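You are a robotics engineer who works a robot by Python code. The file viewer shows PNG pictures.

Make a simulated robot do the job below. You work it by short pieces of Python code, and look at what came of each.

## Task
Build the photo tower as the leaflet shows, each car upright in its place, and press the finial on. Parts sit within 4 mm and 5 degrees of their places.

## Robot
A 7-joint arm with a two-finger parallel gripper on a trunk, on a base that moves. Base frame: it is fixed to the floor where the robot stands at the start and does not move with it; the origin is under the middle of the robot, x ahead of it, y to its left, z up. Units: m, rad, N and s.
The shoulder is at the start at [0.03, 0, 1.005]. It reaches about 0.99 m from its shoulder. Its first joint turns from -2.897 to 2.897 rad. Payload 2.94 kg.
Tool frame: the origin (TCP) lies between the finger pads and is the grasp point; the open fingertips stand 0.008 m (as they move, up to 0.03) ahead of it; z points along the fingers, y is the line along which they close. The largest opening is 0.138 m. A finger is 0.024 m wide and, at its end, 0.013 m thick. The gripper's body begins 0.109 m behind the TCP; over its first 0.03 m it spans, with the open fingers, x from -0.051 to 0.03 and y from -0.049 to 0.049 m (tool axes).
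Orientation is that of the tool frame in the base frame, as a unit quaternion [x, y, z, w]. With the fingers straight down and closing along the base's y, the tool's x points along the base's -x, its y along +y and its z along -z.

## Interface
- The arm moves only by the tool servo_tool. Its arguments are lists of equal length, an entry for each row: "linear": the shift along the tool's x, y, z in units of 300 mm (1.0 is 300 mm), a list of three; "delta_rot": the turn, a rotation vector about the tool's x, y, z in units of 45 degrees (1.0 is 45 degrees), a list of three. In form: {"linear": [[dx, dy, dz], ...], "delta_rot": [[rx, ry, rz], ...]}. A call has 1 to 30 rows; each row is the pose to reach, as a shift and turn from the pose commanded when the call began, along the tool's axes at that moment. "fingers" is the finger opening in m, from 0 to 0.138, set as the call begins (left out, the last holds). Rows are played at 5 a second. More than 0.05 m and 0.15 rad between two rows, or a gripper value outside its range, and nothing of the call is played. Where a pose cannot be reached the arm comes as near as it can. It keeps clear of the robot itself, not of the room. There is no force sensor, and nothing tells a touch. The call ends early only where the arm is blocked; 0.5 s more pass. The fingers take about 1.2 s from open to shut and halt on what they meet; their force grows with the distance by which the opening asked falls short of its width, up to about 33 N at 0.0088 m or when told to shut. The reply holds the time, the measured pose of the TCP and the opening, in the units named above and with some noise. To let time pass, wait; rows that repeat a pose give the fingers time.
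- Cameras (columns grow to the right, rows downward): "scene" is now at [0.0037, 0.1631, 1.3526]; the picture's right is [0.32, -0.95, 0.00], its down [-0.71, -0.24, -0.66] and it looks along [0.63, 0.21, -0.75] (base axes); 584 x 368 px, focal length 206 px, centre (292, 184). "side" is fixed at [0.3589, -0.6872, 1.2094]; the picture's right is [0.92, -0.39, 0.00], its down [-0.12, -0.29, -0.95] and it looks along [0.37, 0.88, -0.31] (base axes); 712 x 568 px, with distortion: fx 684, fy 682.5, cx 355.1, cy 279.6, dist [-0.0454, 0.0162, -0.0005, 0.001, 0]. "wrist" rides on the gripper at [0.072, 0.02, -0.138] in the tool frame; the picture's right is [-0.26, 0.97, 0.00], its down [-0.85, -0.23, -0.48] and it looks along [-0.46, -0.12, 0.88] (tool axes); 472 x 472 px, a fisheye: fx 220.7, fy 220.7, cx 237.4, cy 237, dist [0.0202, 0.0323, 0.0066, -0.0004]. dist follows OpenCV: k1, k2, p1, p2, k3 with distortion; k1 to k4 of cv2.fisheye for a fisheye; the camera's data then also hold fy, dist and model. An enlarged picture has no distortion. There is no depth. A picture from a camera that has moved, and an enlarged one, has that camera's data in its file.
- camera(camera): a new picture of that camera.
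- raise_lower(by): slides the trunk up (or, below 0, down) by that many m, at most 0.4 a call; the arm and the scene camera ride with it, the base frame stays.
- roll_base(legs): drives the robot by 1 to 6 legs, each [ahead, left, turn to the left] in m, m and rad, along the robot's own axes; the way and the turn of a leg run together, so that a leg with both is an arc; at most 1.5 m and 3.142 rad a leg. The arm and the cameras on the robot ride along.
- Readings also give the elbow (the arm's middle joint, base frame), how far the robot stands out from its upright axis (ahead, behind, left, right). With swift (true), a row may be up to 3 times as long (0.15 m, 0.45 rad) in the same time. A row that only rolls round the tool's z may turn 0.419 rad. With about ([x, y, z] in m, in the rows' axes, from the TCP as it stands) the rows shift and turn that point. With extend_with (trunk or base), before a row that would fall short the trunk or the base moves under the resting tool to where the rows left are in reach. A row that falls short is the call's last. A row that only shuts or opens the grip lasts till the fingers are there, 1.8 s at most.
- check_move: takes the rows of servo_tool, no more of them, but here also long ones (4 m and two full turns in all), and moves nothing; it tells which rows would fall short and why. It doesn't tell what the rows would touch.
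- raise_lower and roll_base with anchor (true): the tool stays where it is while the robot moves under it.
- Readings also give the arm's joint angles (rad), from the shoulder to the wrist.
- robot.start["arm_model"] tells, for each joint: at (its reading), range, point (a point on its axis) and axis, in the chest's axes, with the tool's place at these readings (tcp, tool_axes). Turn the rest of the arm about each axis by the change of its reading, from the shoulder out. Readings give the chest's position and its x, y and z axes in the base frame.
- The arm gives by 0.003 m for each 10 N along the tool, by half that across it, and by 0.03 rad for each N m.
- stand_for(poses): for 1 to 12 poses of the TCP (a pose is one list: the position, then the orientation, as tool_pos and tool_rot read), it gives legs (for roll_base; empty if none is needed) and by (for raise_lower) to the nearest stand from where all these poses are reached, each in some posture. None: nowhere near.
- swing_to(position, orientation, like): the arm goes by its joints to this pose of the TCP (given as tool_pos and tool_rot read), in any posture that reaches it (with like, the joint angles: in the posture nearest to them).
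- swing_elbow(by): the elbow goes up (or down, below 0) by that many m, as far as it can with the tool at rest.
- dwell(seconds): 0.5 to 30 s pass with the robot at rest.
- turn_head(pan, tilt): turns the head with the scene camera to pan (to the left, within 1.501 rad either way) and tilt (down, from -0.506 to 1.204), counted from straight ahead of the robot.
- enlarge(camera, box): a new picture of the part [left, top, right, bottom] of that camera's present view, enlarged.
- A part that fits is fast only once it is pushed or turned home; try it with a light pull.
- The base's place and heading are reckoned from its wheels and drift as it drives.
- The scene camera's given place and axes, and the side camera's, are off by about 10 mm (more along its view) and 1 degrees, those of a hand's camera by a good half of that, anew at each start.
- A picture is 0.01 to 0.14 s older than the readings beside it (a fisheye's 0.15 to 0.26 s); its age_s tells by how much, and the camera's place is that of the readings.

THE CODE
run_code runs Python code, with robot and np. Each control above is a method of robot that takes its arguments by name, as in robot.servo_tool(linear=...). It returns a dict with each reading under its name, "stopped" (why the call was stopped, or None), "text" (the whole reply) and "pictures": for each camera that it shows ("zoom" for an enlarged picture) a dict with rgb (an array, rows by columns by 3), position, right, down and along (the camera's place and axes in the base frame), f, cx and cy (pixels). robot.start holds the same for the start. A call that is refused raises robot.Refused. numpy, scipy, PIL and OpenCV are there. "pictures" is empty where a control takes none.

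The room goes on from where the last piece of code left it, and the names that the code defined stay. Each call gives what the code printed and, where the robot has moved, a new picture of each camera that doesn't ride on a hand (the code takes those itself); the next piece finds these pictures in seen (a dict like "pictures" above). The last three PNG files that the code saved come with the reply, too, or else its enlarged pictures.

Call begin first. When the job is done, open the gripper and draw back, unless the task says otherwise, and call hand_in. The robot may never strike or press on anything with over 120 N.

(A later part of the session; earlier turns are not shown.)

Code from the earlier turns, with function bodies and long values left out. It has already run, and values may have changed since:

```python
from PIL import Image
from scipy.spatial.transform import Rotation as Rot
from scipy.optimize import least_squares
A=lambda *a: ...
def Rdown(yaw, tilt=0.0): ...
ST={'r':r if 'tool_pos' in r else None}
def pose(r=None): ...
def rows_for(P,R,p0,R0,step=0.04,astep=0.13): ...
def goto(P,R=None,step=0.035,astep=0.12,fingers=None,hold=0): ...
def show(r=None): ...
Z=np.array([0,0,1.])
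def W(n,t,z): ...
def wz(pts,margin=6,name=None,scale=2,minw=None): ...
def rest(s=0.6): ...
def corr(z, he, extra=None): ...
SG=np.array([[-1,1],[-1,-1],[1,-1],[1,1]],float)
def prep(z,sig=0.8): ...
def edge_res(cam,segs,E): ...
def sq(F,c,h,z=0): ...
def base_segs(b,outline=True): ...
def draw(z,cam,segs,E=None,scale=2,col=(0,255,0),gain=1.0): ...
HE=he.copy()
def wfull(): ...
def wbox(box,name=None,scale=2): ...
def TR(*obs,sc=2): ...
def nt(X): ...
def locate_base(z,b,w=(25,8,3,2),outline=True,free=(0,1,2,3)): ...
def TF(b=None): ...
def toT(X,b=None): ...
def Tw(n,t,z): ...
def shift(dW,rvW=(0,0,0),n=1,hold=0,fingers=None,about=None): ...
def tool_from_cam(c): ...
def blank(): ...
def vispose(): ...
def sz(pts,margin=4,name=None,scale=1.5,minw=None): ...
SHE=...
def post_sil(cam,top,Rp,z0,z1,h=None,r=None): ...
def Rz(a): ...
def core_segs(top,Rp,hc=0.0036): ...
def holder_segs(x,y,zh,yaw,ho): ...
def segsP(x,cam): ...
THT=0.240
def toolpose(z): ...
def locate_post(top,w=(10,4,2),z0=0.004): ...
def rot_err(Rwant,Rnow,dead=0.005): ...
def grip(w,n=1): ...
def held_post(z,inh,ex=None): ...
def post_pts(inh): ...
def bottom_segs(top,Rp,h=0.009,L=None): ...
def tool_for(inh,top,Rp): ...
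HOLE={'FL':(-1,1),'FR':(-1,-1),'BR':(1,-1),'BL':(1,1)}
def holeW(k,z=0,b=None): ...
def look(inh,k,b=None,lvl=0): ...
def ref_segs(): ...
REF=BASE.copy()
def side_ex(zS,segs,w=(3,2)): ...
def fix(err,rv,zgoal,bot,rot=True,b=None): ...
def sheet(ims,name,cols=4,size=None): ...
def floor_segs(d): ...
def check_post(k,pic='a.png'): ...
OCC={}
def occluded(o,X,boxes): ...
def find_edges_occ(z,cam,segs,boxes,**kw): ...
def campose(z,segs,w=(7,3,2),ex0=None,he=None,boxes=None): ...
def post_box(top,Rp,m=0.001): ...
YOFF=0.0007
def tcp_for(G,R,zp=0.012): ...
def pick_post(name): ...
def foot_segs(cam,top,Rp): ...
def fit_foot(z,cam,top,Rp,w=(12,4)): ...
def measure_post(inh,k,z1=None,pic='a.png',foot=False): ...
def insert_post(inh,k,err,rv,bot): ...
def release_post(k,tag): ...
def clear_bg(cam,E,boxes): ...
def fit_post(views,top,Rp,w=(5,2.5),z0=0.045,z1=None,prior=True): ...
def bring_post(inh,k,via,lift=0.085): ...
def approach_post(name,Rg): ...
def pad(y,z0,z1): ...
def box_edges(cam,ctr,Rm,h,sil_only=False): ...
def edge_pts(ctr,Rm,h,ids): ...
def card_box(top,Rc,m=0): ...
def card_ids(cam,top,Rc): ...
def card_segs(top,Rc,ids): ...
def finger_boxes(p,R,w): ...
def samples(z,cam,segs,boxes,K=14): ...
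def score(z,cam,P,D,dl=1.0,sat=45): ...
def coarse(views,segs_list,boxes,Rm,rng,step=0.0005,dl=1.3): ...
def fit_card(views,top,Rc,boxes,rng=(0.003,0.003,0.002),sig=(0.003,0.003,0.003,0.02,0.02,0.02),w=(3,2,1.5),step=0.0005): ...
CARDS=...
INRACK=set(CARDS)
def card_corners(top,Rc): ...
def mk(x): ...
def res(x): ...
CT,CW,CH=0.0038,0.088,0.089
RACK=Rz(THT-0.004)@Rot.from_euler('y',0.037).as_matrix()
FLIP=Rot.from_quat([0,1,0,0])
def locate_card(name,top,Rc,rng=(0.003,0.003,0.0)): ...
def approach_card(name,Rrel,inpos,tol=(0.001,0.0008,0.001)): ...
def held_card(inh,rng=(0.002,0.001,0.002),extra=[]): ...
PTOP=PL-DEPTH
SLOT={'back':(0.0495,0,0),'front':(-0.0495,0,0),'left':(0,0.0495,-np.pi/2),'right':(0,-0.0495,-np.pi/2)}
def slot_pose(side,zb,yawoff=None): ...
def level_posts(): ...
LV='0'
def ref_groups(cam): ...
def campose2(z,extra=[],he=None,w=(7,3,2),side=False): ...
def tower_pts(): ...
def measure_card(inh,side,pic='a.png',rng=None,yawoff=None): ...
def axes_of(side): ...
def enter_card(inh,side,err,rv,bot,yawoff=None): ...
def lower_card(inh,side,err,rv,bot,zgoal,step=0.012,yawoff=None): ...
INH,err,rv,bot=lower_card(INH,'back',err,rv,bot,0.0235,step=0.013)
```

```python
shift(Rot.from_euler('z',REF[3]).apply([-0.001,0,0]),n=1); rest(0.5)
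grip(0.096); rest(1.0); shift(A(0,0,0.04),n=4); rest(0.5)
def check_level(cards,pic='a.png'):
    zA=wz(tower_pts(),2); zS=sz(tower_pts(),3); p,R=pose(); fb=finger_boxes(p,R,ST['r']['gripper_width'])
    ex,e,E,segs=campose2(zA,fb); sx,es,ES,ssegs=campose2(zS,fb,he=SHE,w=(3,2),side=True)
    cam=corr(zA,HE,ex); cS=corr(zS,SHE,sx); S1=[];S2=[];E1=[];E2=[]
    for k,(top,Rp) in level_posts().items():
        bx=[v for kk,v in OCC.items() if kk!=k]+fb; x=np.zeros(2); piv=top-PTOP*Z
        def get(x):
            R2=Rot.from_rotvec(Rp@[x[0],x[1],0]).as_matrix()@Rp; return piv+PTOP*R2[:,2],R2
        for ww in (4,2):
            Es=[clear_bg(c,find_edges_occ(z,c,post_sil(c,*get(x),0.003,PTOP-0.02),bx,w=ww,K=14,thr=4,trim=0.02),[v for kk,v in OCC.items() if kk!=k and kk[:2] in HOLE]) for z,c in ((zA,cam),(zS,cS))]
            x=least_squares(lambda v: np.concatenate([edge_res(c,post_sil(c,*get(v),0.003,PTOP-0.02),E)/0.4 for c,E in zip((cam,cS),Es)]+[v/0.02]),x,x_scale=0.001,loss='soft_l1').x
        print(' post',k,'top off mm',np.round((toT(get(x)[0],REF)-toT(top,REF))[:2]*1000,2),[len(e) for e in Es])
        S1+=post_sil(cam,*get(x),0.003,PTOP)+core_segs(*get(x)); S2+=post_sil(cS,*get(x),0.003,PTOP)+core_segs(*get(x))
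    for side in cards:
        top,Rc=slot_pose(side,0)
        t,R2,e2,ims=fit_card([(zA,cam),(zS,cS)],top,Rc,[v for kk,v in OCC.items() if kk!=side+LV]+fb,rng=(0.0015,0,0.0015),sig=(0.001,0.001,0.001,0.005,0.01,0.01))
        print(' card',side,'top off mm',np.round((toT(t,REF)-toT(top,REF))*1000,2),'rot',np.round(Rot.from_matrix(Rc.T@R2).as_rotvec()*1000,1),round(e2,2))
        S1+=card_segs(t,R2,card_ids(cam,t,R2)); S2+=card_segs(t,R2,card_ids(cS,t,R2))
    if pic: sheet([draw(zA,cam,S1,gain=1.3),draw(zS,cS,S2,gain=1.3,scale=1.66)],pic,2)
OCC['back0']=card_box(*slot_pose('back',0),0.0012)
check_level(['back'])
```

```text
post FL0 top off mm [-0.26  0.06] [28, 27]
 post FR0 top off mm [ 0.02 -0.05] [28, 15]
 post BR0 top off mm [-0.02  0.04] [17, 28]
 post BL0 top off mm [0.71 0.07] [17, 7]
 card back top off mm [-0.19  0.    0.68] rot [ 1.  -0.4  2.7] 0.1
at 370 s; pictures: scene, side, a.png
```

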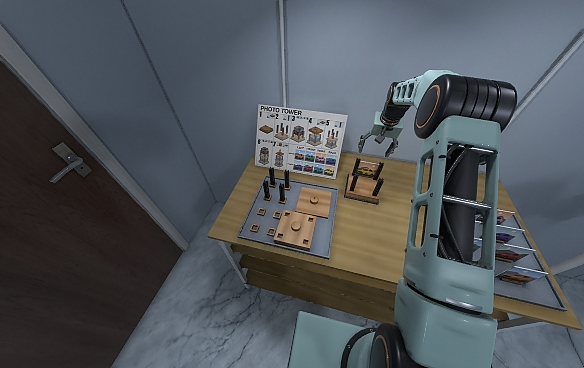

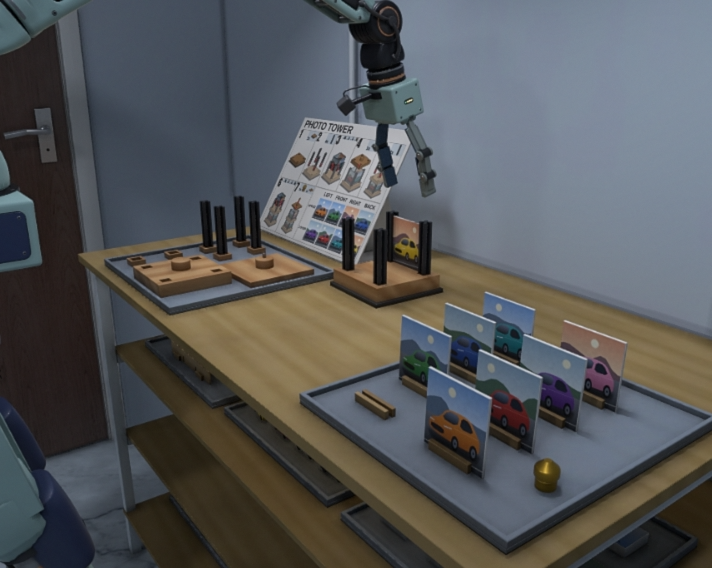

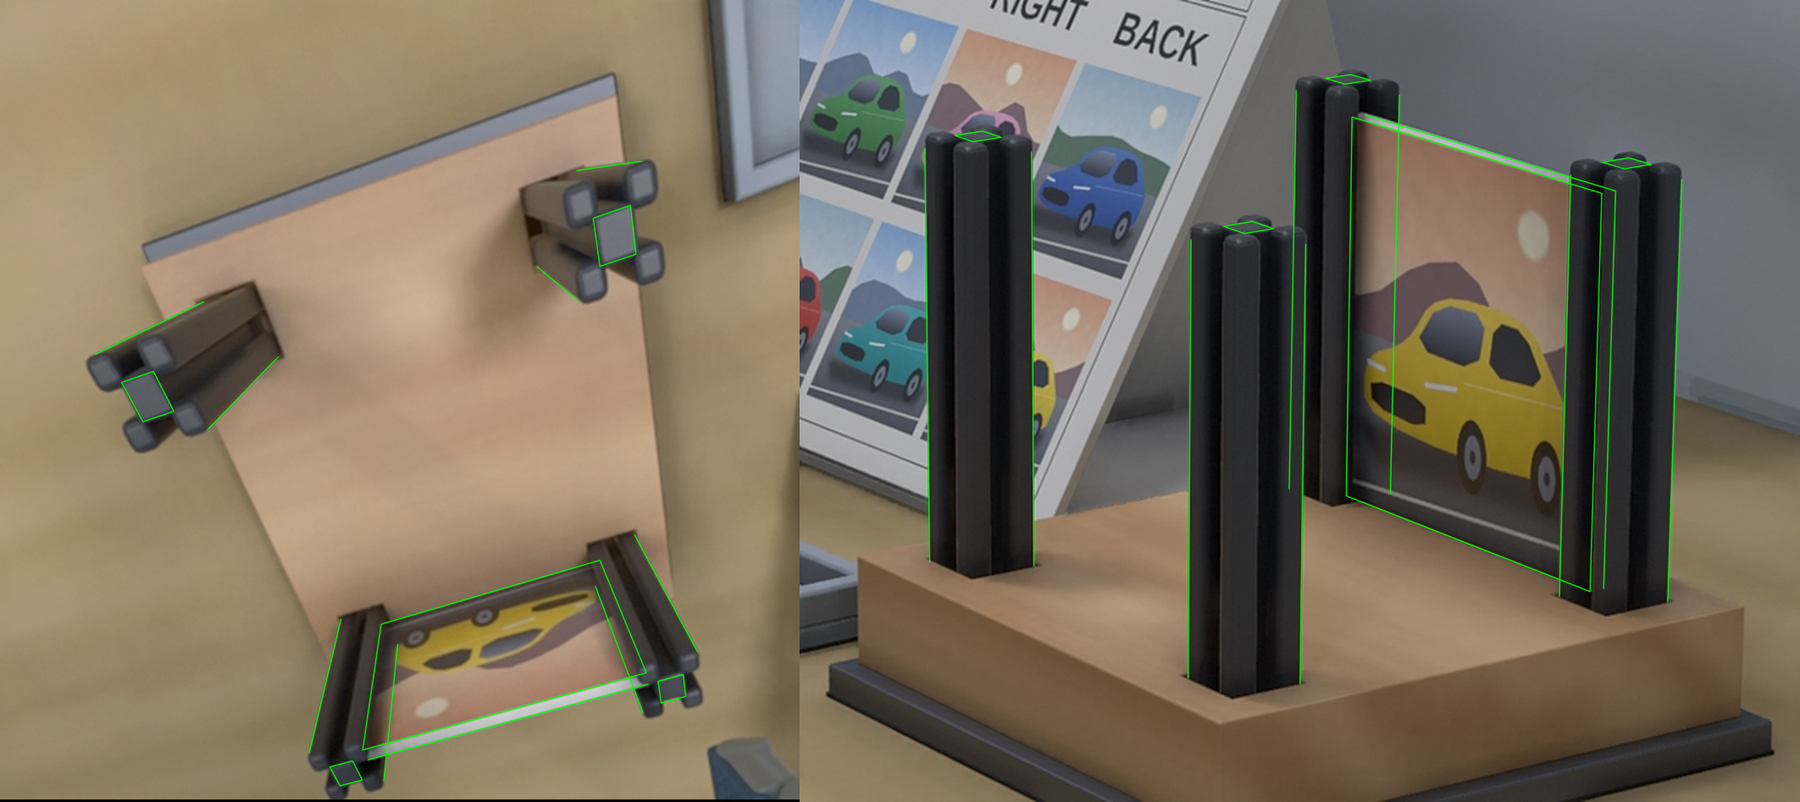

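```python
CH=0.0895
SLOT['left']=(0,0.0495,np.pi/2); SLOT['right']=(0,-0.0495,np.pi/2)
def flat(tilt,depth=0.016):
    Rrel=Rot.from_euler('z',-np.pi/2)*Rot.from_euler('y',-tilt)*FLIP
    up=Rrel.inv().apply([0,0,1]); return Rrel,A(0,YOFF,0.015)+depth*up
def checkto(P,R):
    p0,R0=pose(); d,rv,n=rows_for(P,R,p0,R0,0.05,0.14); n=min(n,30)
    r=robot.check_move(linear=[list(d*(i+1)/n/0.3) for i in range(n)],delta_rot=[list(rv*(i+1)/n/(np.pi/4)) for i in range(n)]); return r['text']
def to_rack(name,Rrel,inpos,w):
    Rg=Rot.from_matrix(RACK)*Rrel; Pg=CARDS[name]-Rg.apply(inpos)
    goto(Pg+[0,0,0.11],Rg,fingers=w); goto(Pg+[0,0,0.045],Rg,step=0.02); rest(0.5); show()
    assert np.linalg.norm(pose()[0]-Pg-[0,0,0.045])<0.006
REL,INP=flat(np.radians(20))
shift(A(0,0,0.05),n=2); goto(W(0.80,-0.05,1.06),Rdown(THT-np.pi/2,np.radians(20)),fingers=0.026)
print(checkto(CARDS['purple'],Rot.from_matrix(RACK)*REL))
to_rack('purple',REL,INP,0.026)
t,Rc,z,im=locate_card('purple',CARDS['purple'],RACK); Image.fromarray(im).save('a.png')
```

```text
every row is in reach
t 377.9 pos [ 0.8513 -0.1029  0.9404] q [0.607, 0.775, -0.123, 0.128] w 0.0257 J [0.483, 1.148, -0.415, 0.946, 0.086, 0.901, 0.911] base [0.2011, 0.2458, 0.255] chest z 1.2031
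 card purple [ 0.8007 -0.3132  0.8925] rot [ 0.5 34.3 -4. ] fit 0.23
at 378 s; pictures: scene, side, a.png
```

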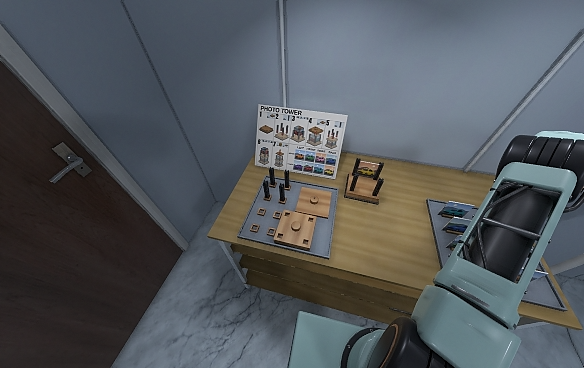

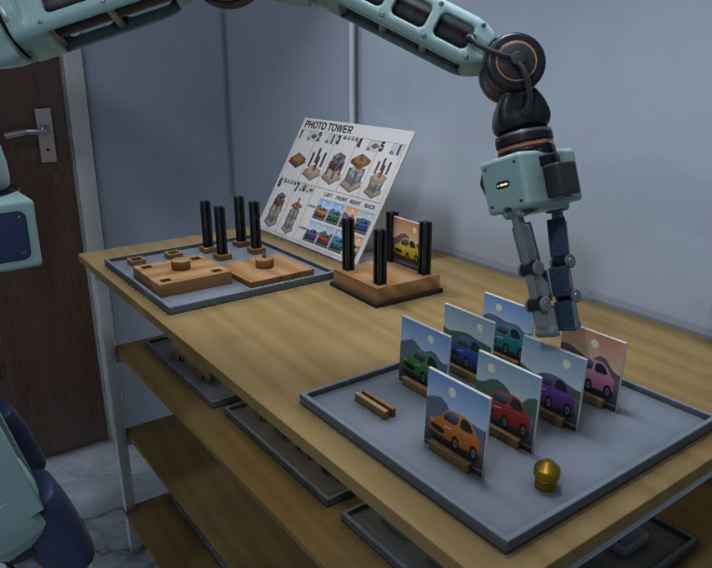

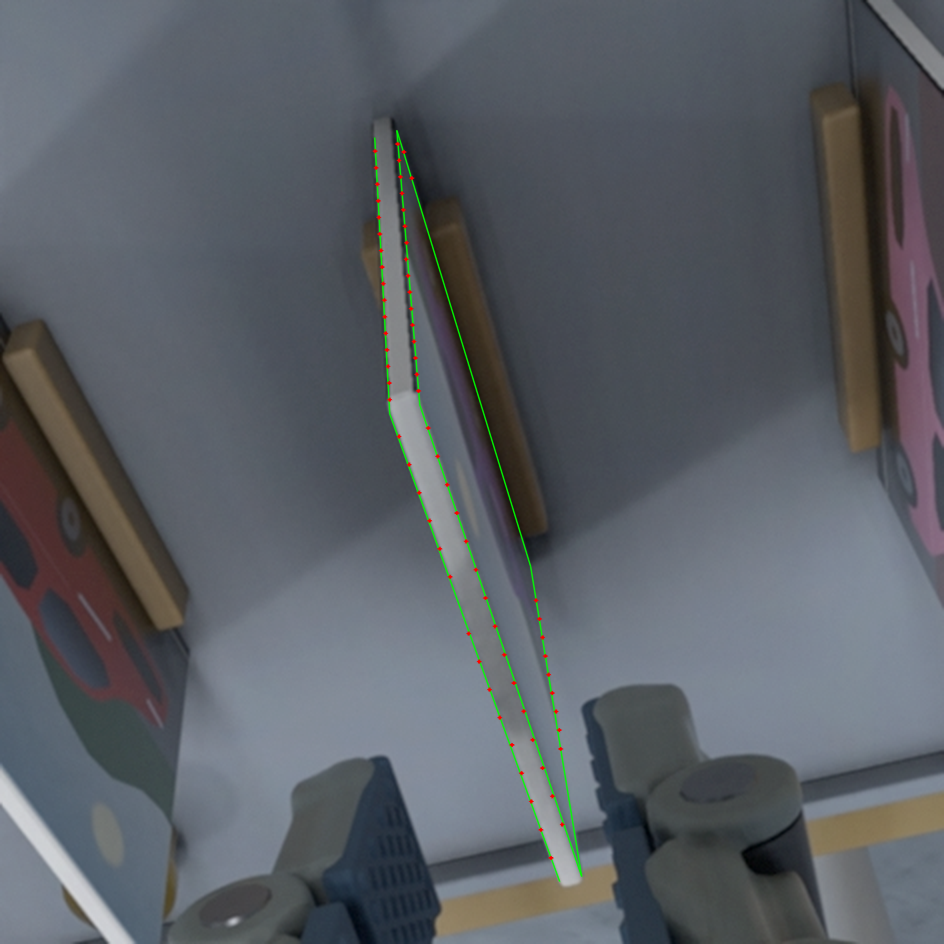

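```python
def fit_card(views,top,Rc,boxes,rng=(0.003,0.003,0.002),sig=(0.003,0.003,0.003,0.02,0.02,0.02),w=(3,2,1.5),step=0.0005):
    ids=[card_ids(c,top,Rc) for z,c in views]
    if rng is not None: top=top+coarse(views,[card_segs(top,Rc,i) for i in ids],boxes,Rc,rng,step)
    sig=np.array(sig); fr=sig>0
    def get(v):
        x=np.zeros(6); x[fr]=v; return (top+Rc@x[:3],Rc@Rot.from_rotvec(x[3:]).as_matrix())
    x=np.zeros(fr.sum())
    for ww in w:
        Es=[find_edges_occ(z,c,card_segs(*get(x),i),boxes,w=ww,K=16,thr=5,trim=0.05,prior=ww*0.7) for (z,c),i in zip(views,ids)]
        def raw(v): return np.concatenate([edge_res(c,card_segs(*get(v),i),E)/0.4 for (z,c),i,E in zip(views,ids,Es)])
        def res(v):
            r=raw(v); r=np.sign(r)*np.sqrt(np.log1p(r*r)) if ww<=2 else np.sign(r)*np.sqrt(2*(np.sqrt(1+r*r)-1))
            return np.r_[r,v/sig[fr]]
        s=least_squares(res,x,x_scale=0.001); x=s.x
    t,R2=get(x); ims=[draw(z,c,card_segs(t,R2,i),E,scale=944/z['rgb'].shape[0],gain=1.3) for (z,c),i,E in zip(views,ids,Es)]
    return t,R2,np.median(np.abs(raw(x)))*0.4,ims
MODE='flat'
def locate_card(name,top,Rc,rng=(0.003,0.003,0.0)):
    z=wz(card_corners(top,Rc),8); cam=corr(z,HE); p,R=tool_from_cam(cam)
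    boxes=finger_boxes(p,R,ST['r']['gripper_width'])+[card_box(CARDS[k],RACK,0.002) for k in INRACK if k!=name]+[(A(*(top-0.085*Rc[:,2])[:2],0.812),Rz(THT),A(0.010,0.032,0.010))]
    if MODE=='flat': t,R2,e,ims=fit_card([(z,cam)],top,Rc,boxes,rng=(rng[0],0,0),sig=(0.003,0,0,0,0.01,0.01),step=0.00025)
    else: t,R2,e,ims=fit_card([(z,cam)],top,Rc,boxes,rng=rng,sig=(0.003,0.003,0.001,0.003,0.01,0.01))
    print(' card',name,nt(t),'rot',np.round(Rot.from_matrix(Rz(THT).T@R2).as_rotvec()*1000,1),'fit',round(e,2))
    return t,R2,z,ims[0]
def take_flat(name,REL,INP):
    inh,t,Rc,im=approach_card(name,REL,INP,tol=(0.0007,0.0015,0.0015))
    grip(0.0); r=rest(0.5); print('width',r['gripper_width']); assert 0.001<r['gripper_width']<0.006
    shift(A(0,0,0.02),n=6); shift(A(0,0,0.02),n=2); rest(0.5); INRACK.discard(name)
    p,R=pose(); top=p+R.apply(inh[0]); Rc=R.as_matrix()@inh[1]
    z=wz(card_corners(top,Rc),10); cam=corr(z,HE); p,R=tool_from_cam(cam); top=p+R.apply(inh[0]); Rc=R.as_matrix()@inh[1]
    t,R2,e,ims=fit_card([(z,cam)],top,Rc,finger_boxes(p,R,0.001),rng=(0.0015,0,0),sig=(0.002,0,0,0,0.01,0.01),step=0.00025)
    inh2=(R.inv().apply(t-p),R.as_matrix().T@R2); print('in hand',inh2[0]*1000,np.round(Rot.from_matrix(inh[1].T@inh2[1]).as_rotvec()*1000,1),e)
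    sheet([im,ims[0]],'b.png',2,size=600)
    return inh2
INH=take_flat('purple',REL,INP)
```

```text
card purple [ 0.8016 -0.3091  0.8984] rot [-0.  32.2 -9.7] fit 0.41
 card purple [ 0.8029 -0.3091  0.8984] rot [ -0.1  31.8 -12.2] fit 0.54
err [-0.39  1.54 -0.23] [ 2.3 -1.7 -7.5]
 card purple [ 0.8013 -0.3091  0.8984] rot [ -0.   40.3 -10.9] fit 0.47
err [ 0.35 -0.47  0.76] [-0.8  5.6 -5.7]
width 0.0042
in hand [-6.1777  1.4057 -0.6004] [0.  3.2 1.7] 0.23998539490889748
at 386 s; pictures: scene, side, b.png
```

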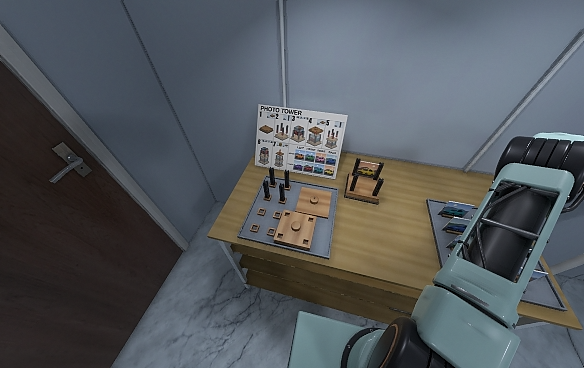

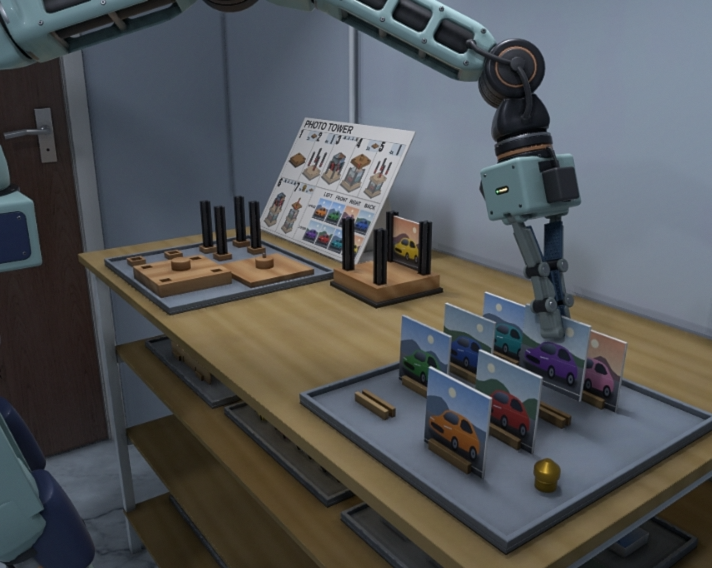

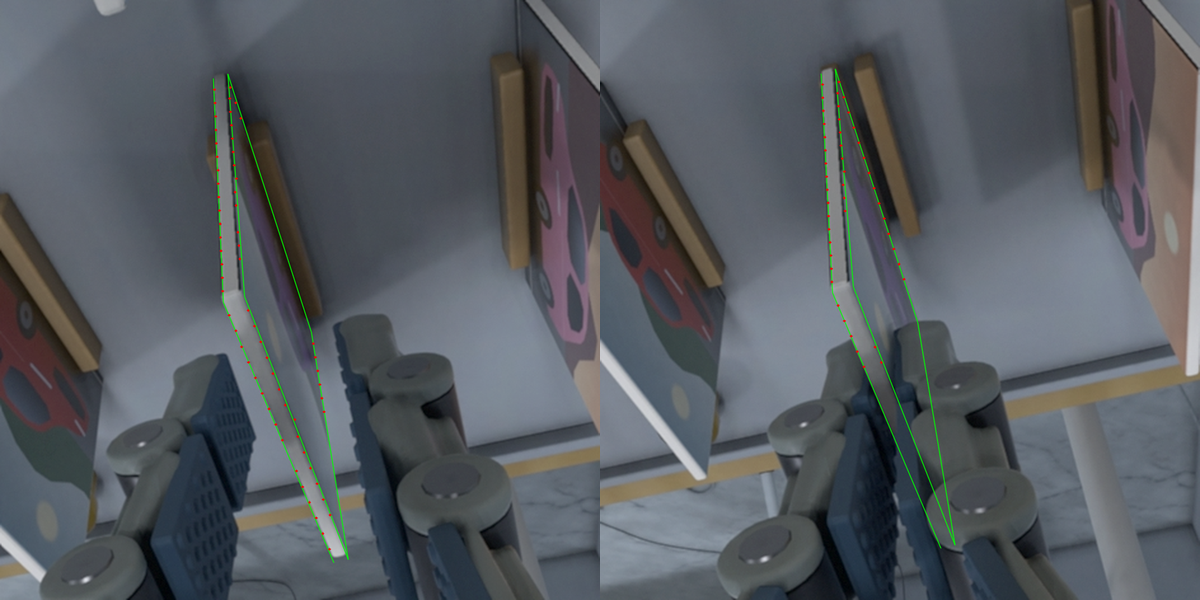

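```python
def bring_card(inh,side,via,yawoff=None,rng=(0.001,0.004,0.003)):
    p,R=pose(); Pw,Rw=tool_for(inh,*slot_pose(side,PTOP+0.015,yawoff))
    goto(A(p[0],p[1],1.03),step=0.025)
    for v in via: goto(v,Rw,step=0.03)
    goto(Pw+[0,0,0.015],Rw,step=0.025); goto(Pw,Rw,step=0.01); rest(0.5); show()
    inh,err,rv,bot=measure_card(inh,side,rng=rng,pic=None,yawoff=yawoff)
    return measure_card(inh,side,yawoff=yawoff)
INH,err,rv,bot=bring_card(INH,'left',[W(0.82,0.05,1.07)])
```

```text
t 393.2 pos [0.8636 0.45   1.0322] q [-0.093, 0.981, 0.02, 0.172] w 0.0042 J [-0.028, 0.716, 0.044, 1.442, -0.106, 0.642, 0.201] base [0.2011, 0.2458, 0.255] chest z 1.2031
 bottom mm [ -2.91  -0.2  108.13] rot mrad [ 9.2  5.5 -5.3] fit 0.12 0.13 0.21 84 in-hand shift [ 0.28 -0.44  1.95] [-8.2 -0.5 -1.8]
 bottom mm [ -2.97  -0.26 108.13] rot mrad [ 8.9  6.6 -5.4] fit 0.13 0.15 0.31 84 in-hand shift [-0.03 -0.02  0.02] [ 0.3  1.1 -0.1]
at 393 s; pictures: scene, side, a.png
```

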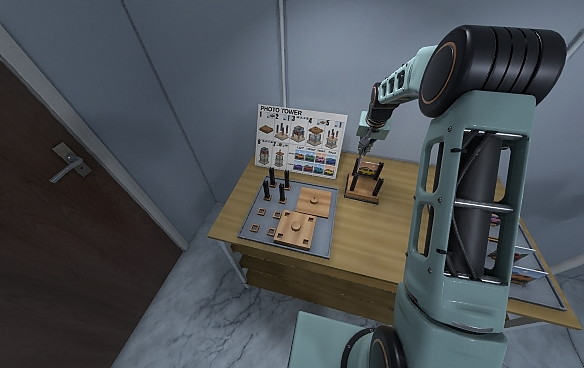

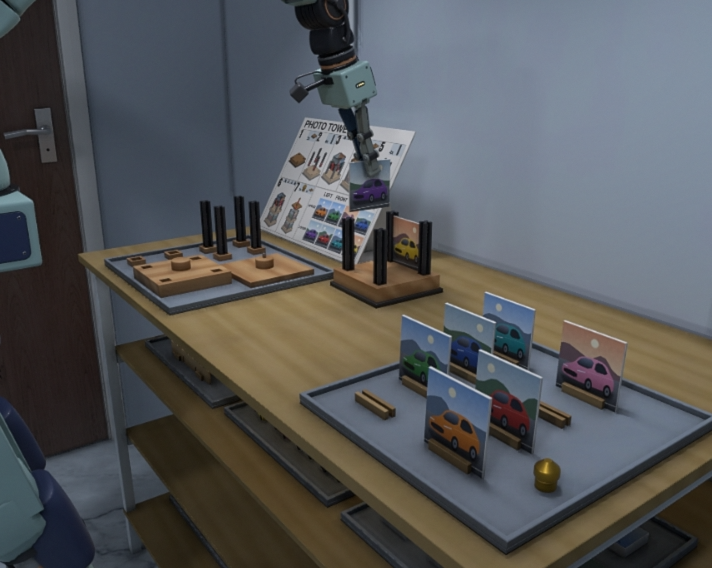

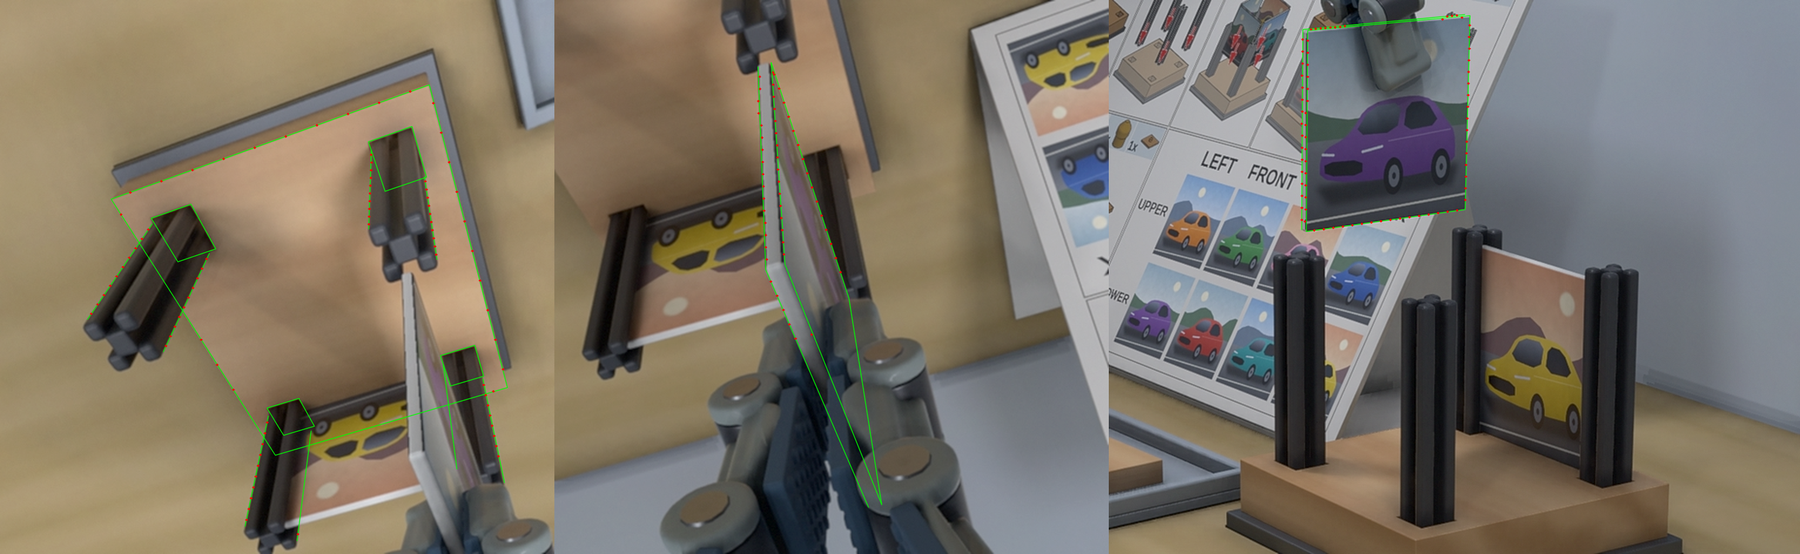

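```python
fix(err,rv,PTOP+0.006,bot); rest(0.5); INH,err,rv,bot=measure_card(INH,'left',pic=None)
INH,err,rv,bot=enter_card(INH,'left',err,rv,bot)
INH,err,rv,bot=lower_card(INH,'left',err,rv,bot,PTOP-0.02,step=0.009)
INH,err,rv,bot=lower_card(INH,'left',err,rv,bot,0.004,step=0.015)
```

```text
bottom mm [  1.53  -0.14 102.42] rot mrad [0.4 5.5 3.2] fit 0.13 0.16 0.22 83 in-hand shift [-0.02 -0.01  0.07] [ 0.   0.3 -0.5]
 bottom mm [-1.45  0.49 99.53] rot mrad [0.5 5.3 3.8] fit 0.11 0.17 0.24 83 in-hand shift [ 0.04  0.03 -0.03] [-0.3 -0.4 -0.6]
 bottom mm [  0.52  -0.52 101.14] rot mrad [0.6 4.7 2.6] fit 0.12 0.16 0.24 84 in-hand shift [-0.03 -0.03 -0.05] [-0.1 -0.3  1.4]
 bottom mm [ 0.21  0.46 99.01] rot mrad [0.8 4.7 2.5] fit 0.09 0.18 0.31 83 in-hand shift [ 0.03 -0.02 -0.01] [ 0.1 -0.1  0.2]
 bottom mm [ -0.64  -0.4  100.34] rot mrad [1.8 4.8 2.4] fit 0.11 0.17 0.23 83 in-hand shift [ 0.13 -0.02  0.07] [-0.3 -0.3 -0.1]
 bottom mm [  0.3   -0.11 100.25] rot mrad [-0.1  5.7  4.2] fit 0.11 0.18 0.19 83 in-hand shift [-0.14  0.09 -0.04] [ 0.7  1.1 -2.3]
 bottom mm [-0.69  0.19 94.28] rot mrad [0.3 6.9 3.1] fit 0.11 0.14 0.23 82 in-hand shift [-0.03 -0.   -0.03] [-0.1  1.1  1.3]
 bottom mm [-0.56  0.03 85.57] rot mrad [0.5 6.8 3.4] fit 0.1 0.15 0.27 81 in-hand shift [-0.09  0.03 -0.01] [-0.1 -0.5 -0.4]
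 bottom mm [ 0.88  0.56 76.47] rot mrad [0.1 5.3 3.8] fit 0.1 0.17 0.21 80 in-hand shift [ 0.04  0.01 -0.12] [-0.  -1.1 -0.4]
 bottom mm [-1.    0.2  61.23] rot mrad [1.5 3.9 3.1] fit 0.1 0.16 0.4 78 in-hand shift [ 0.22 -0.1   0.22] [-0.9 -1.7  1. ]
 bottom mm [-0.52  0.14 45.9 ] rot mrad [-1.   9.3  5.5] fit 0.1 0.2 0.25 78 in-hand shift [-0.45  0.14 -0.27] [ 1.3  5.8 -3. ]
 bottom mm [ 0.28 -0.25 31.32] rot mrad [-2.   7.8  2.9] fit 0.09 0.14 0.25 76 in-hand shift [-0.28 -0.17 -0.15] [-2.3  1.   1.6]
 bottom mm [ 0.13  0.46 16.38] rot mrad [ 2.3  5.4 -0.6] fit 0.09 0.16 0.29 75 in-hand shift [ 0.32 -0.07  0.07] [-0.2 -3.9  4.9]
 bottom mm [-1.55 -0.04  4.19] rot mrad [-1.8  8.9 -9.5] fit 0.11 0.24 0.16 73 in-hand shift [-0.02 -0.04 -0.05] [1.1 7.  7. ]
at 417 s; pictures: scene, side, a.png
```

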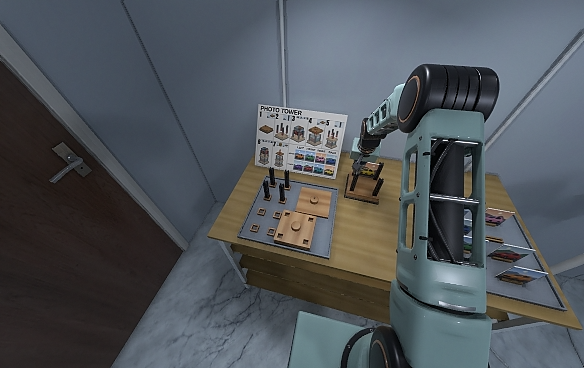

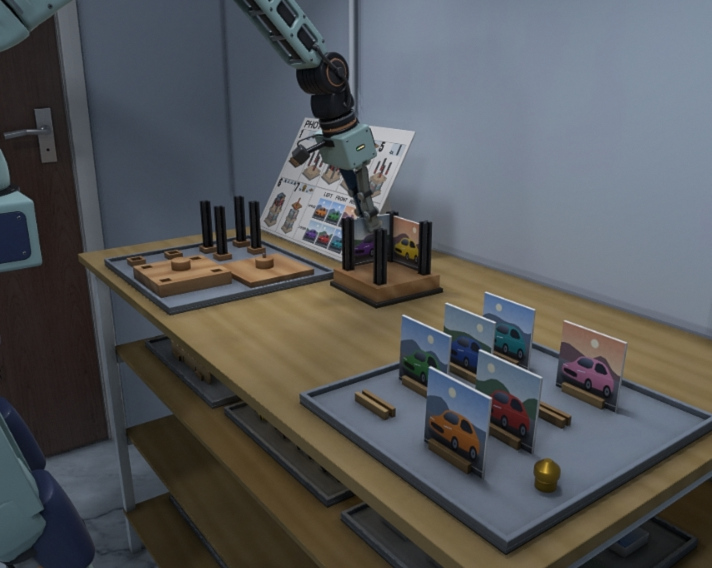

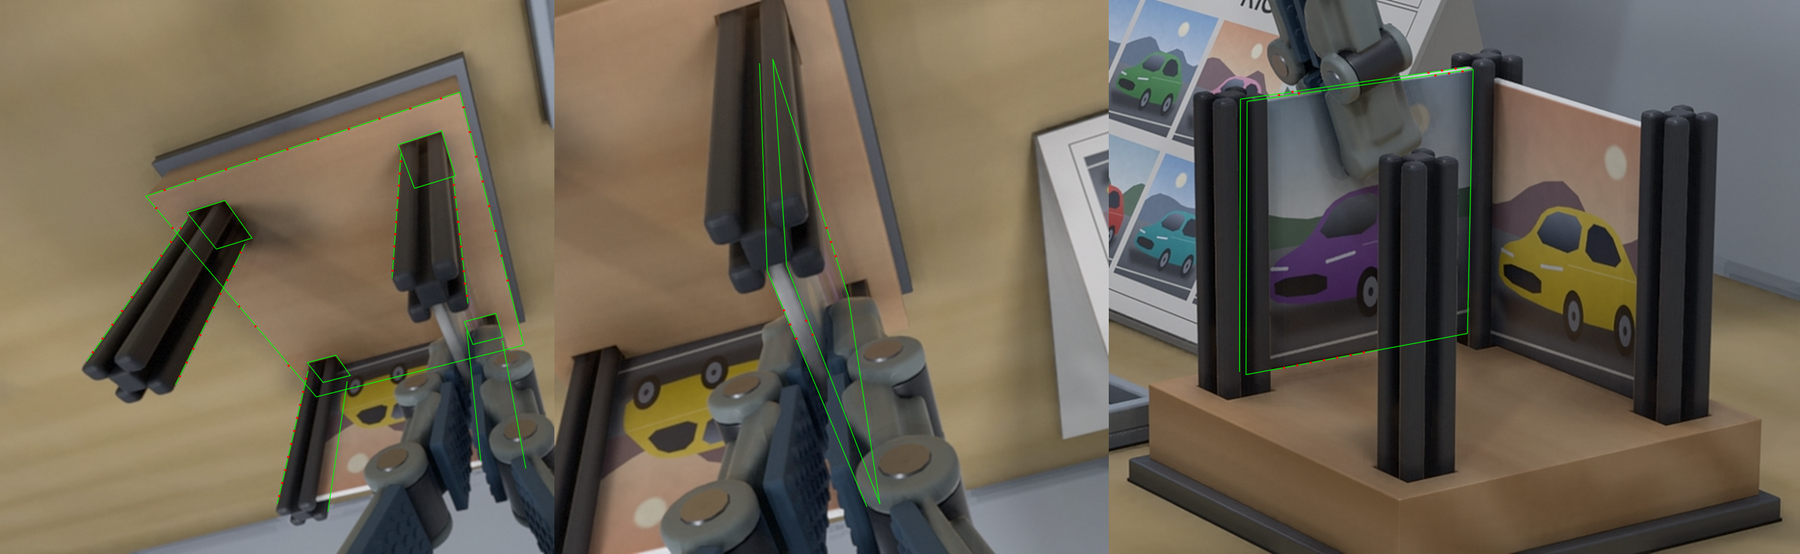

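```python
def seat_card(side,err,w=0.022):
    shift(A(0,0,-err[2]+0.0002),n=3); rest(0.5)
    grip(w); rest(0.6); shift(A(0,0,0.03),n=5); shift(A(0,0,0.03),n=2); rest(0.5)
    OCC[side+LV]=card_box(*slot_pose(side,0),0.0012)
seat_card('left',err); check_level(['back','left'],'c.png')
shift(A(0,0,0.05),n=2); goto(W(0.83,-0.05,1.06),Rdown(THT-np.pi/2,np.radians(20)),fingers=0.026)
print(checkto(CARDS['teal'],Rot.from_matrix(RACK)*REL))
to_rack('teal',REL,INP,0.026)
INH=take_flat('teal',REL,INP)
INH,err,rv,bot=bring_card(INH,'right',[W(0.86,0.02,1.07)])
```

```text
post FL0 top off mm [-0.09 -0.1 ] [28, 27]
 post FR0 top off mm [ 0.01 -0.05] [28, 15]
 post BR0 top off mm [0.   0.08] [15, 28]
 post BL0 top off mm [0.26 0.03] [9, 2]
 card back top off mm [-1.07 -0.    0.87] rot [  0.2 -10.8   3.2] 0.18
 card left top off mm [ 0.   -0.52  0.65] rot [ 2.7 -1.9  0.8] 0.26
every row is in reach
t 429.0 pos [0.8899 0.0477 0.942 ] q [0.608, 0.774, -0.122, 0.127] w 0.026 J [0.232, 1.136, -0.436, 0.979, 0.066, 0.962, 1.15] base [0.2011, 0.2458, 0.255] chest z 1.2033
 card teal [ 0.8777 -0.1745  0.8984] rot [ 0.1 36.  -2.7] fit 0.27
 card teal [ 0.8759 -0.1745  0.8985] rot [ 0.1 37.6 -2.1] fit 0.15
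err [-0.62 -2.71 -1.44] [-2.   5.4  7. ]
 card teal [ 0.8767 -0.1745  0.8984] rot [ 0.1 39.1 -1.9] fit 0.23
err [-0.14 -0.99  0.19] [-0.3  6.4  6.9]
width 0.0041
in hand [-6.4703  0.8705  0.1294] [-0.  -4.2 -0.1] 0.20192598124019767
t 444.0 pos [0.8814 0.3534 1.0326] q [-0.094, 0.981, 0.015, 0.171] w 0.0041 J [0.155, 0.71, 0.07, 1.449, -0.059, 0.639, 0.0] base [0.2011, 0.2458, 0.255] chest z 1.2033
 bottom mm [ -0.81   0.28 109.96] rot mrad [-2.8 10.4 -7.2] fit 0.17 0.14 0.24 57 in-hand shift [-0.92  0.12  0.1 ] [ 0.5 -0.3  5.6]
 bottom mm [ -0.87   0.24 110.  ] rot mrad [-3.1 11.4 -7.3] fit 0.15 0.15 0.24 57 in-hand shift [-0.04 -0.01 -0.03] [ 0.3  1.  -0.1]
at 444 s; pictures: scene, side, c.png, b.png, a.png
```

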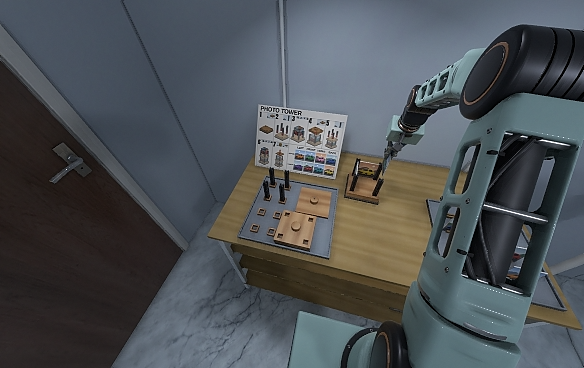

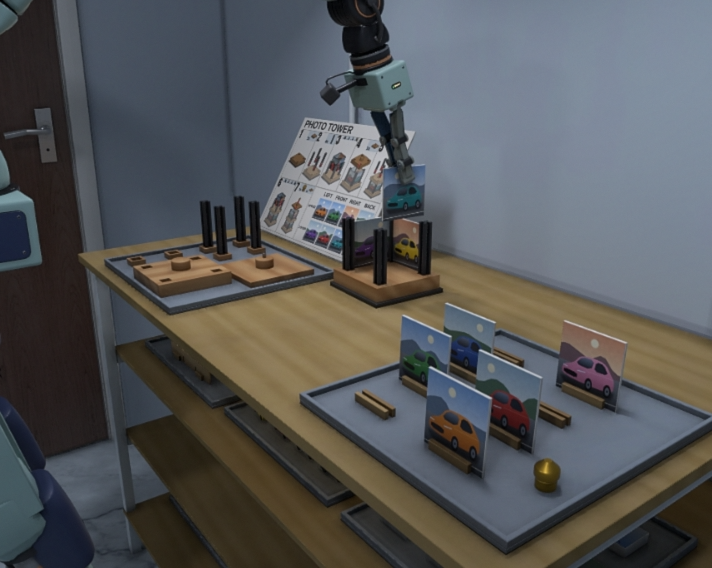

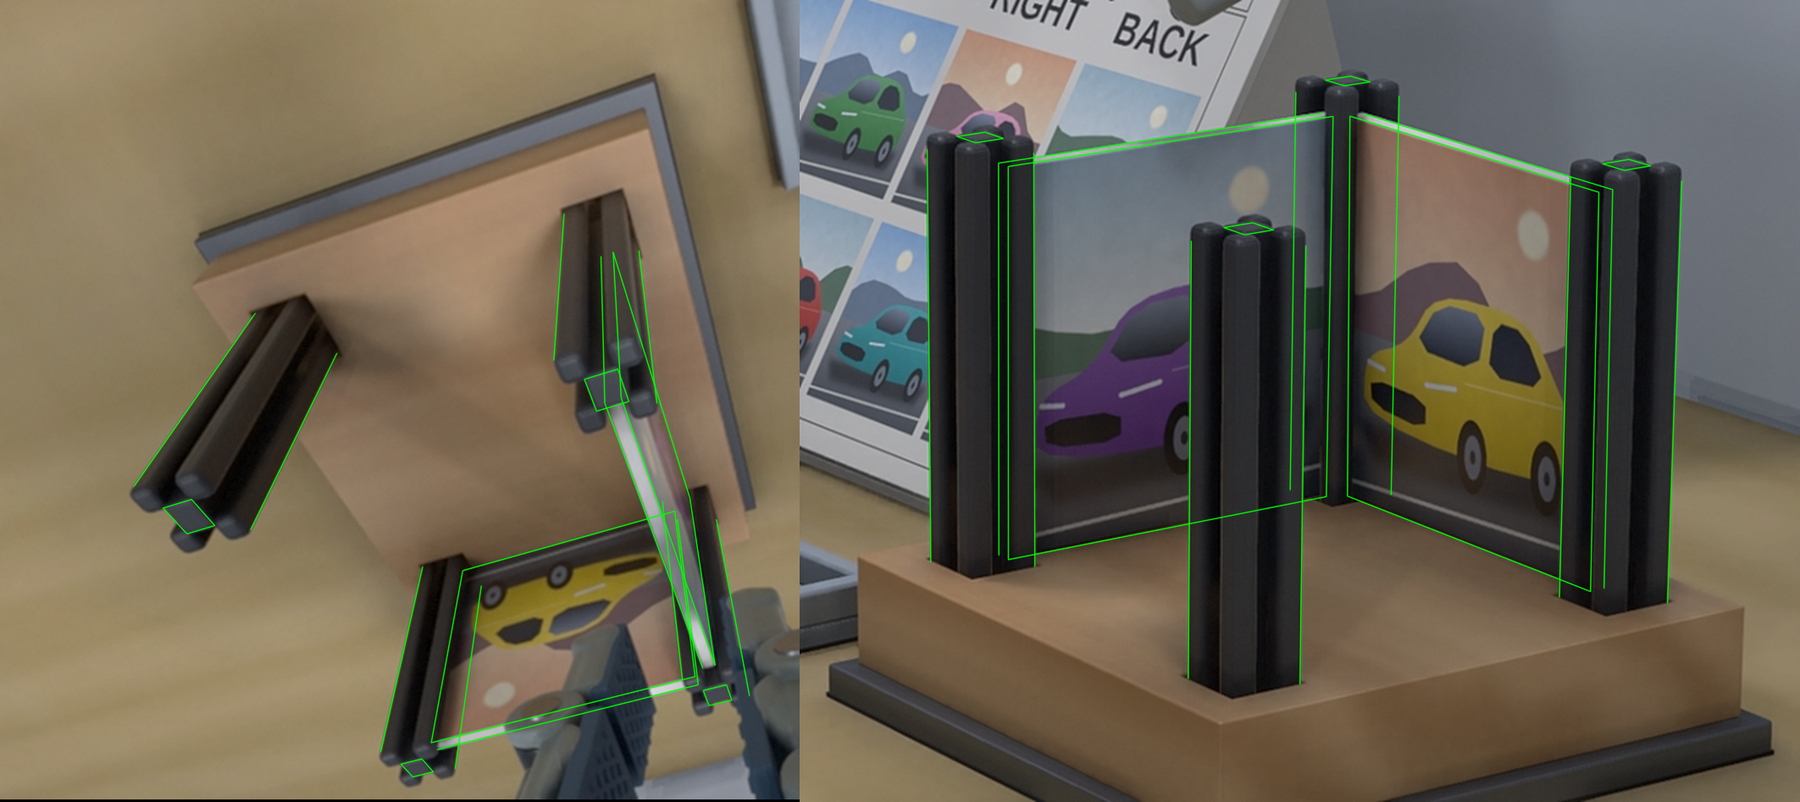

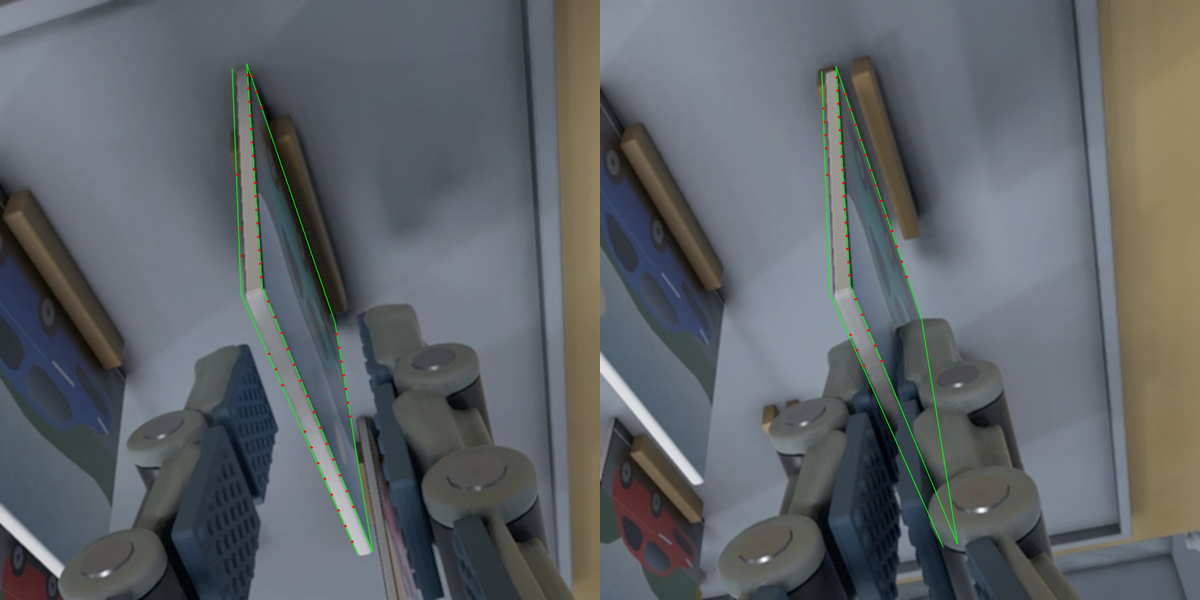

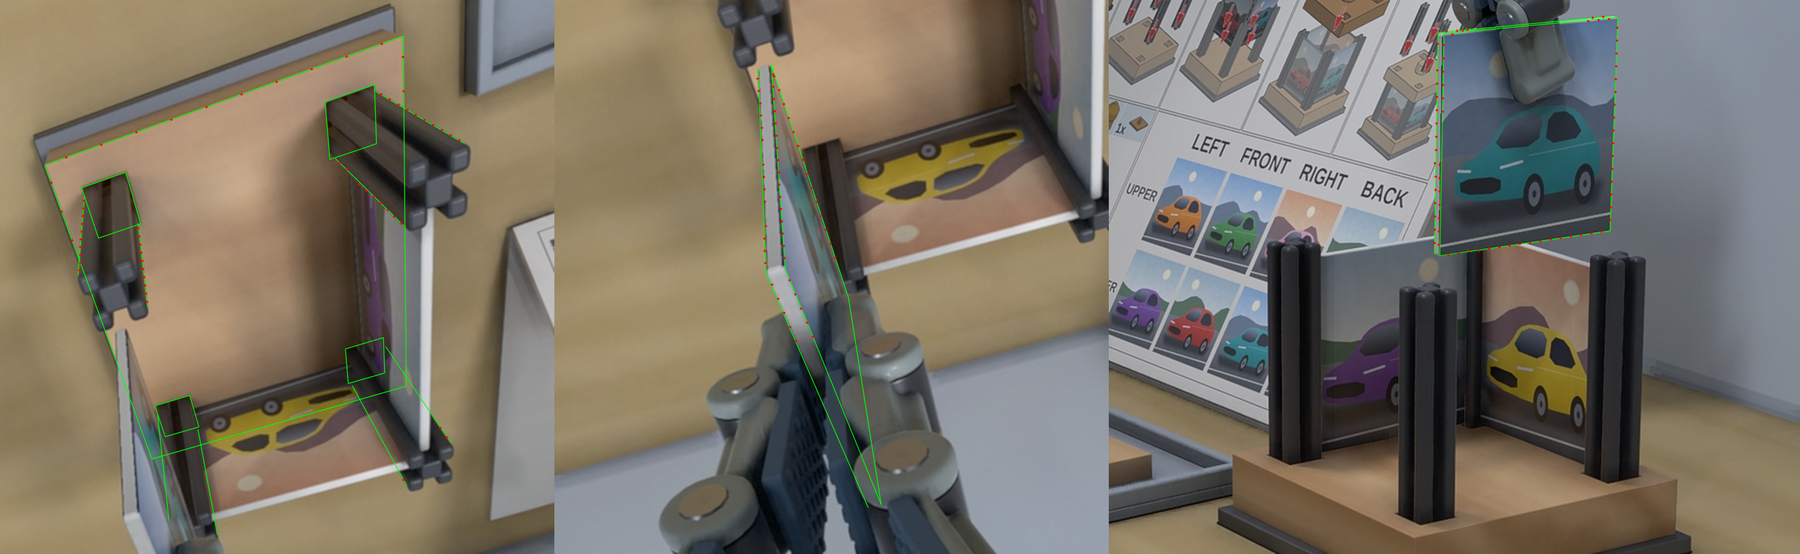

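```python
SIGC=(0.001,0.001,0.001,0.01,0.01,0.01)
def measure_card(inh,side,pic='a.png',rng=None,yawoff=None):
    p,R=pose(); top=p+R.apply(inh[0]); Rc=R.as_matrix()@inh[1]
    deep=toT(top,REF)[2]-CH<PTOP-0.025
    zA=wz(tower_pts(),2); zB=wz(card_corners(top,Rc),10); zS=sz(card_corners(top,Rc)+tower_pts(),3)
    w=ST['r']['gripper_width']; extra=[card_box(top,Rc,0.003)]+finger_boxes(p,R,w)
    ex,e,E,segs=campose2(zA,extra); sx,es,ES,ssegs=campose2(zS,extra,he=SHE,w=(3,2),side=True)
    cam=corr(zB,HE,ex); p,R=tool_from_cam(cam); top=p+R.apply(inh[0]); Rc=R.as_matrix()@inh[1]; cS=corr(zS,SHE,sx)
    t,R2,e2,ims=fit_card([(zB,cam),(zS,cS)],top,Rc,list(OCC.values())+finger_boxes(p,R,w-0.003),rng=rng,sig=(0.0001,0.0001,0.001,0,0,0) if deep and MODE=='flat' else SIGC)
    inh2=(R.inv().apply(t-p),R.as_matrix().T@R2)
    bot=t-CH*R2[:,2]; t0,R0=slot_pose(side,0,yawoff); b0=t0-CH*R0[:,2]
    err=toT(bot,REF)-toT(b0,REF); rv=Rot.from_euler('z',-REF[3]).apply(Rot.from_matrix(R2@R0.T).as_rotvec())
    print(' bottom mm',np.round(err*1000,2),'rot',np.round(rv*1000,1),'fit',round(e,2),round(es,2),round(e2,2),len(E),'slip',np.round((inh2[0]-inh[0])*1000,1))
    if pic: sheet([draw(zA,corr(zA,HE,ex),segs,E,gain=1.3)]+ims,pic,3)
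    assert e<0.7 and (e2<0.5 or (deep and e2<1.0)),'poor fit'
    return inh2,err,rv,bot
def fix(err,rv,zgoal,bot,rot=True,b=None,gain=1.0):
    Rb=Rot.from_euler('z',(REF if b is None else b)[3]); d=A(0,0,zgoal)-err
    if np.linalg.norm(d[:2])<0.002: d[:2]*=0.7
    d=Rb.apply(d); r=-Rb.apply(rv) if rot else np.zeros(3)
    p,_=pose(); d2=d-np.cross(r,bot-p)
    return shift(d2,r,n=max(1,int(np.linalg.norm(d2)/0.004)))
def put_card(inh,side,err,rv,bot,zend=0.004):
    fix(err,rv,PTOP+0.006,bot); rest(0.5); inh,err,rv,bot=measure_card(inh,side,pic=None)
    inh,err,rv,bot=enter_card(inh,side,err,rv,bot)
    inh,err,rv,bot=lower_card(inh,side,err,rv,bot,PTOP-0.02,step=0.009)
    return lower_card(inh,side,err,rv,bot,zend,step=0.015)
INH,err,rv,bot=put_card(INH,'right',err,rv,bot)
seat_card('right',err); check_level(['right'],'c.png')
```

```text
bottom mm [ -0.2    0.37 103.84] rot [-0.8  1.4 -7.1] fit 0.17 0.17 0.26 57 slip [0.2 0.  0. ]
 bottom mm [ 0.16 -0.32 98.22] rot [ 2.5 -6.4  1.3] fit 0.15 0.14 0.25 55 slip [-0.2 -0.1 -0. ]
 bottom mm [-0.99 -0.53 94.47] rot [-1.7 -2.1  1. ] fit 0.15 0.15 0.22 58 slip [0.3 0.1 0.2]
 bottom mm [ 0.29 -0.53 85.69] rot [-1.7 -3.3  0.8] fit 0.14 0.14 0.2 58 slip [ 0.1  0.  -0.1]
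 bottom mm [-0.38 -0.11 77.39] rot [ 1.6 -4.8  1.7] fit 0.16 0.17 0.33 56 slip [-0.2 -0.1  0.1]
 bottom mm [ 1.15 -0.38 61.37] rot [ 1.3 -5.2  1.5] fit 0.15 0.18 0.32 57 slip [0.1 0.  0.2]
 bottom mm [ 0.7  -0.53 47.03] rot [-0.3 -3.5  1.2] fit 0.15 0.16 0.21 57 slip [ 0.  -0.   0.1]
 bottom mm [ 0.65 -0.62 31.43] rot [-0.4 -4.   0.7] fit 0.14 0.16 0.18 56 slip [-0.1  0.  -0.2]
 bottom mm [ 0.42  0.46 16.75] rot [ 3.7 -7.9  1.5] fit 0.18 0.15 0.4 54 slip [-0.2 -0.  -0.3]
 bottom mm [-0.44  0.36  4.49] rot [ 0.9 -5.8  1. ] fit 0.16 0.16 0.24 56 slip [0. 0. 0.]
 post FL0 top off mm [-0.4  -0.45] [25, 27]
 post FR0 top off mm [ 0.16 -0.1 ] [28, 15]
 post BR0 top off mm [-0.02  0.09] [8, 15]
 post BL0 top off mm [ 0.3  -0.18] [5, 1]
 card right top off mm [ 0.   -0.08  0.84] rot [-1.9 -8.6  0.9] 0.23
at 467 s; pictures: scene, side, a.png, c.png
```

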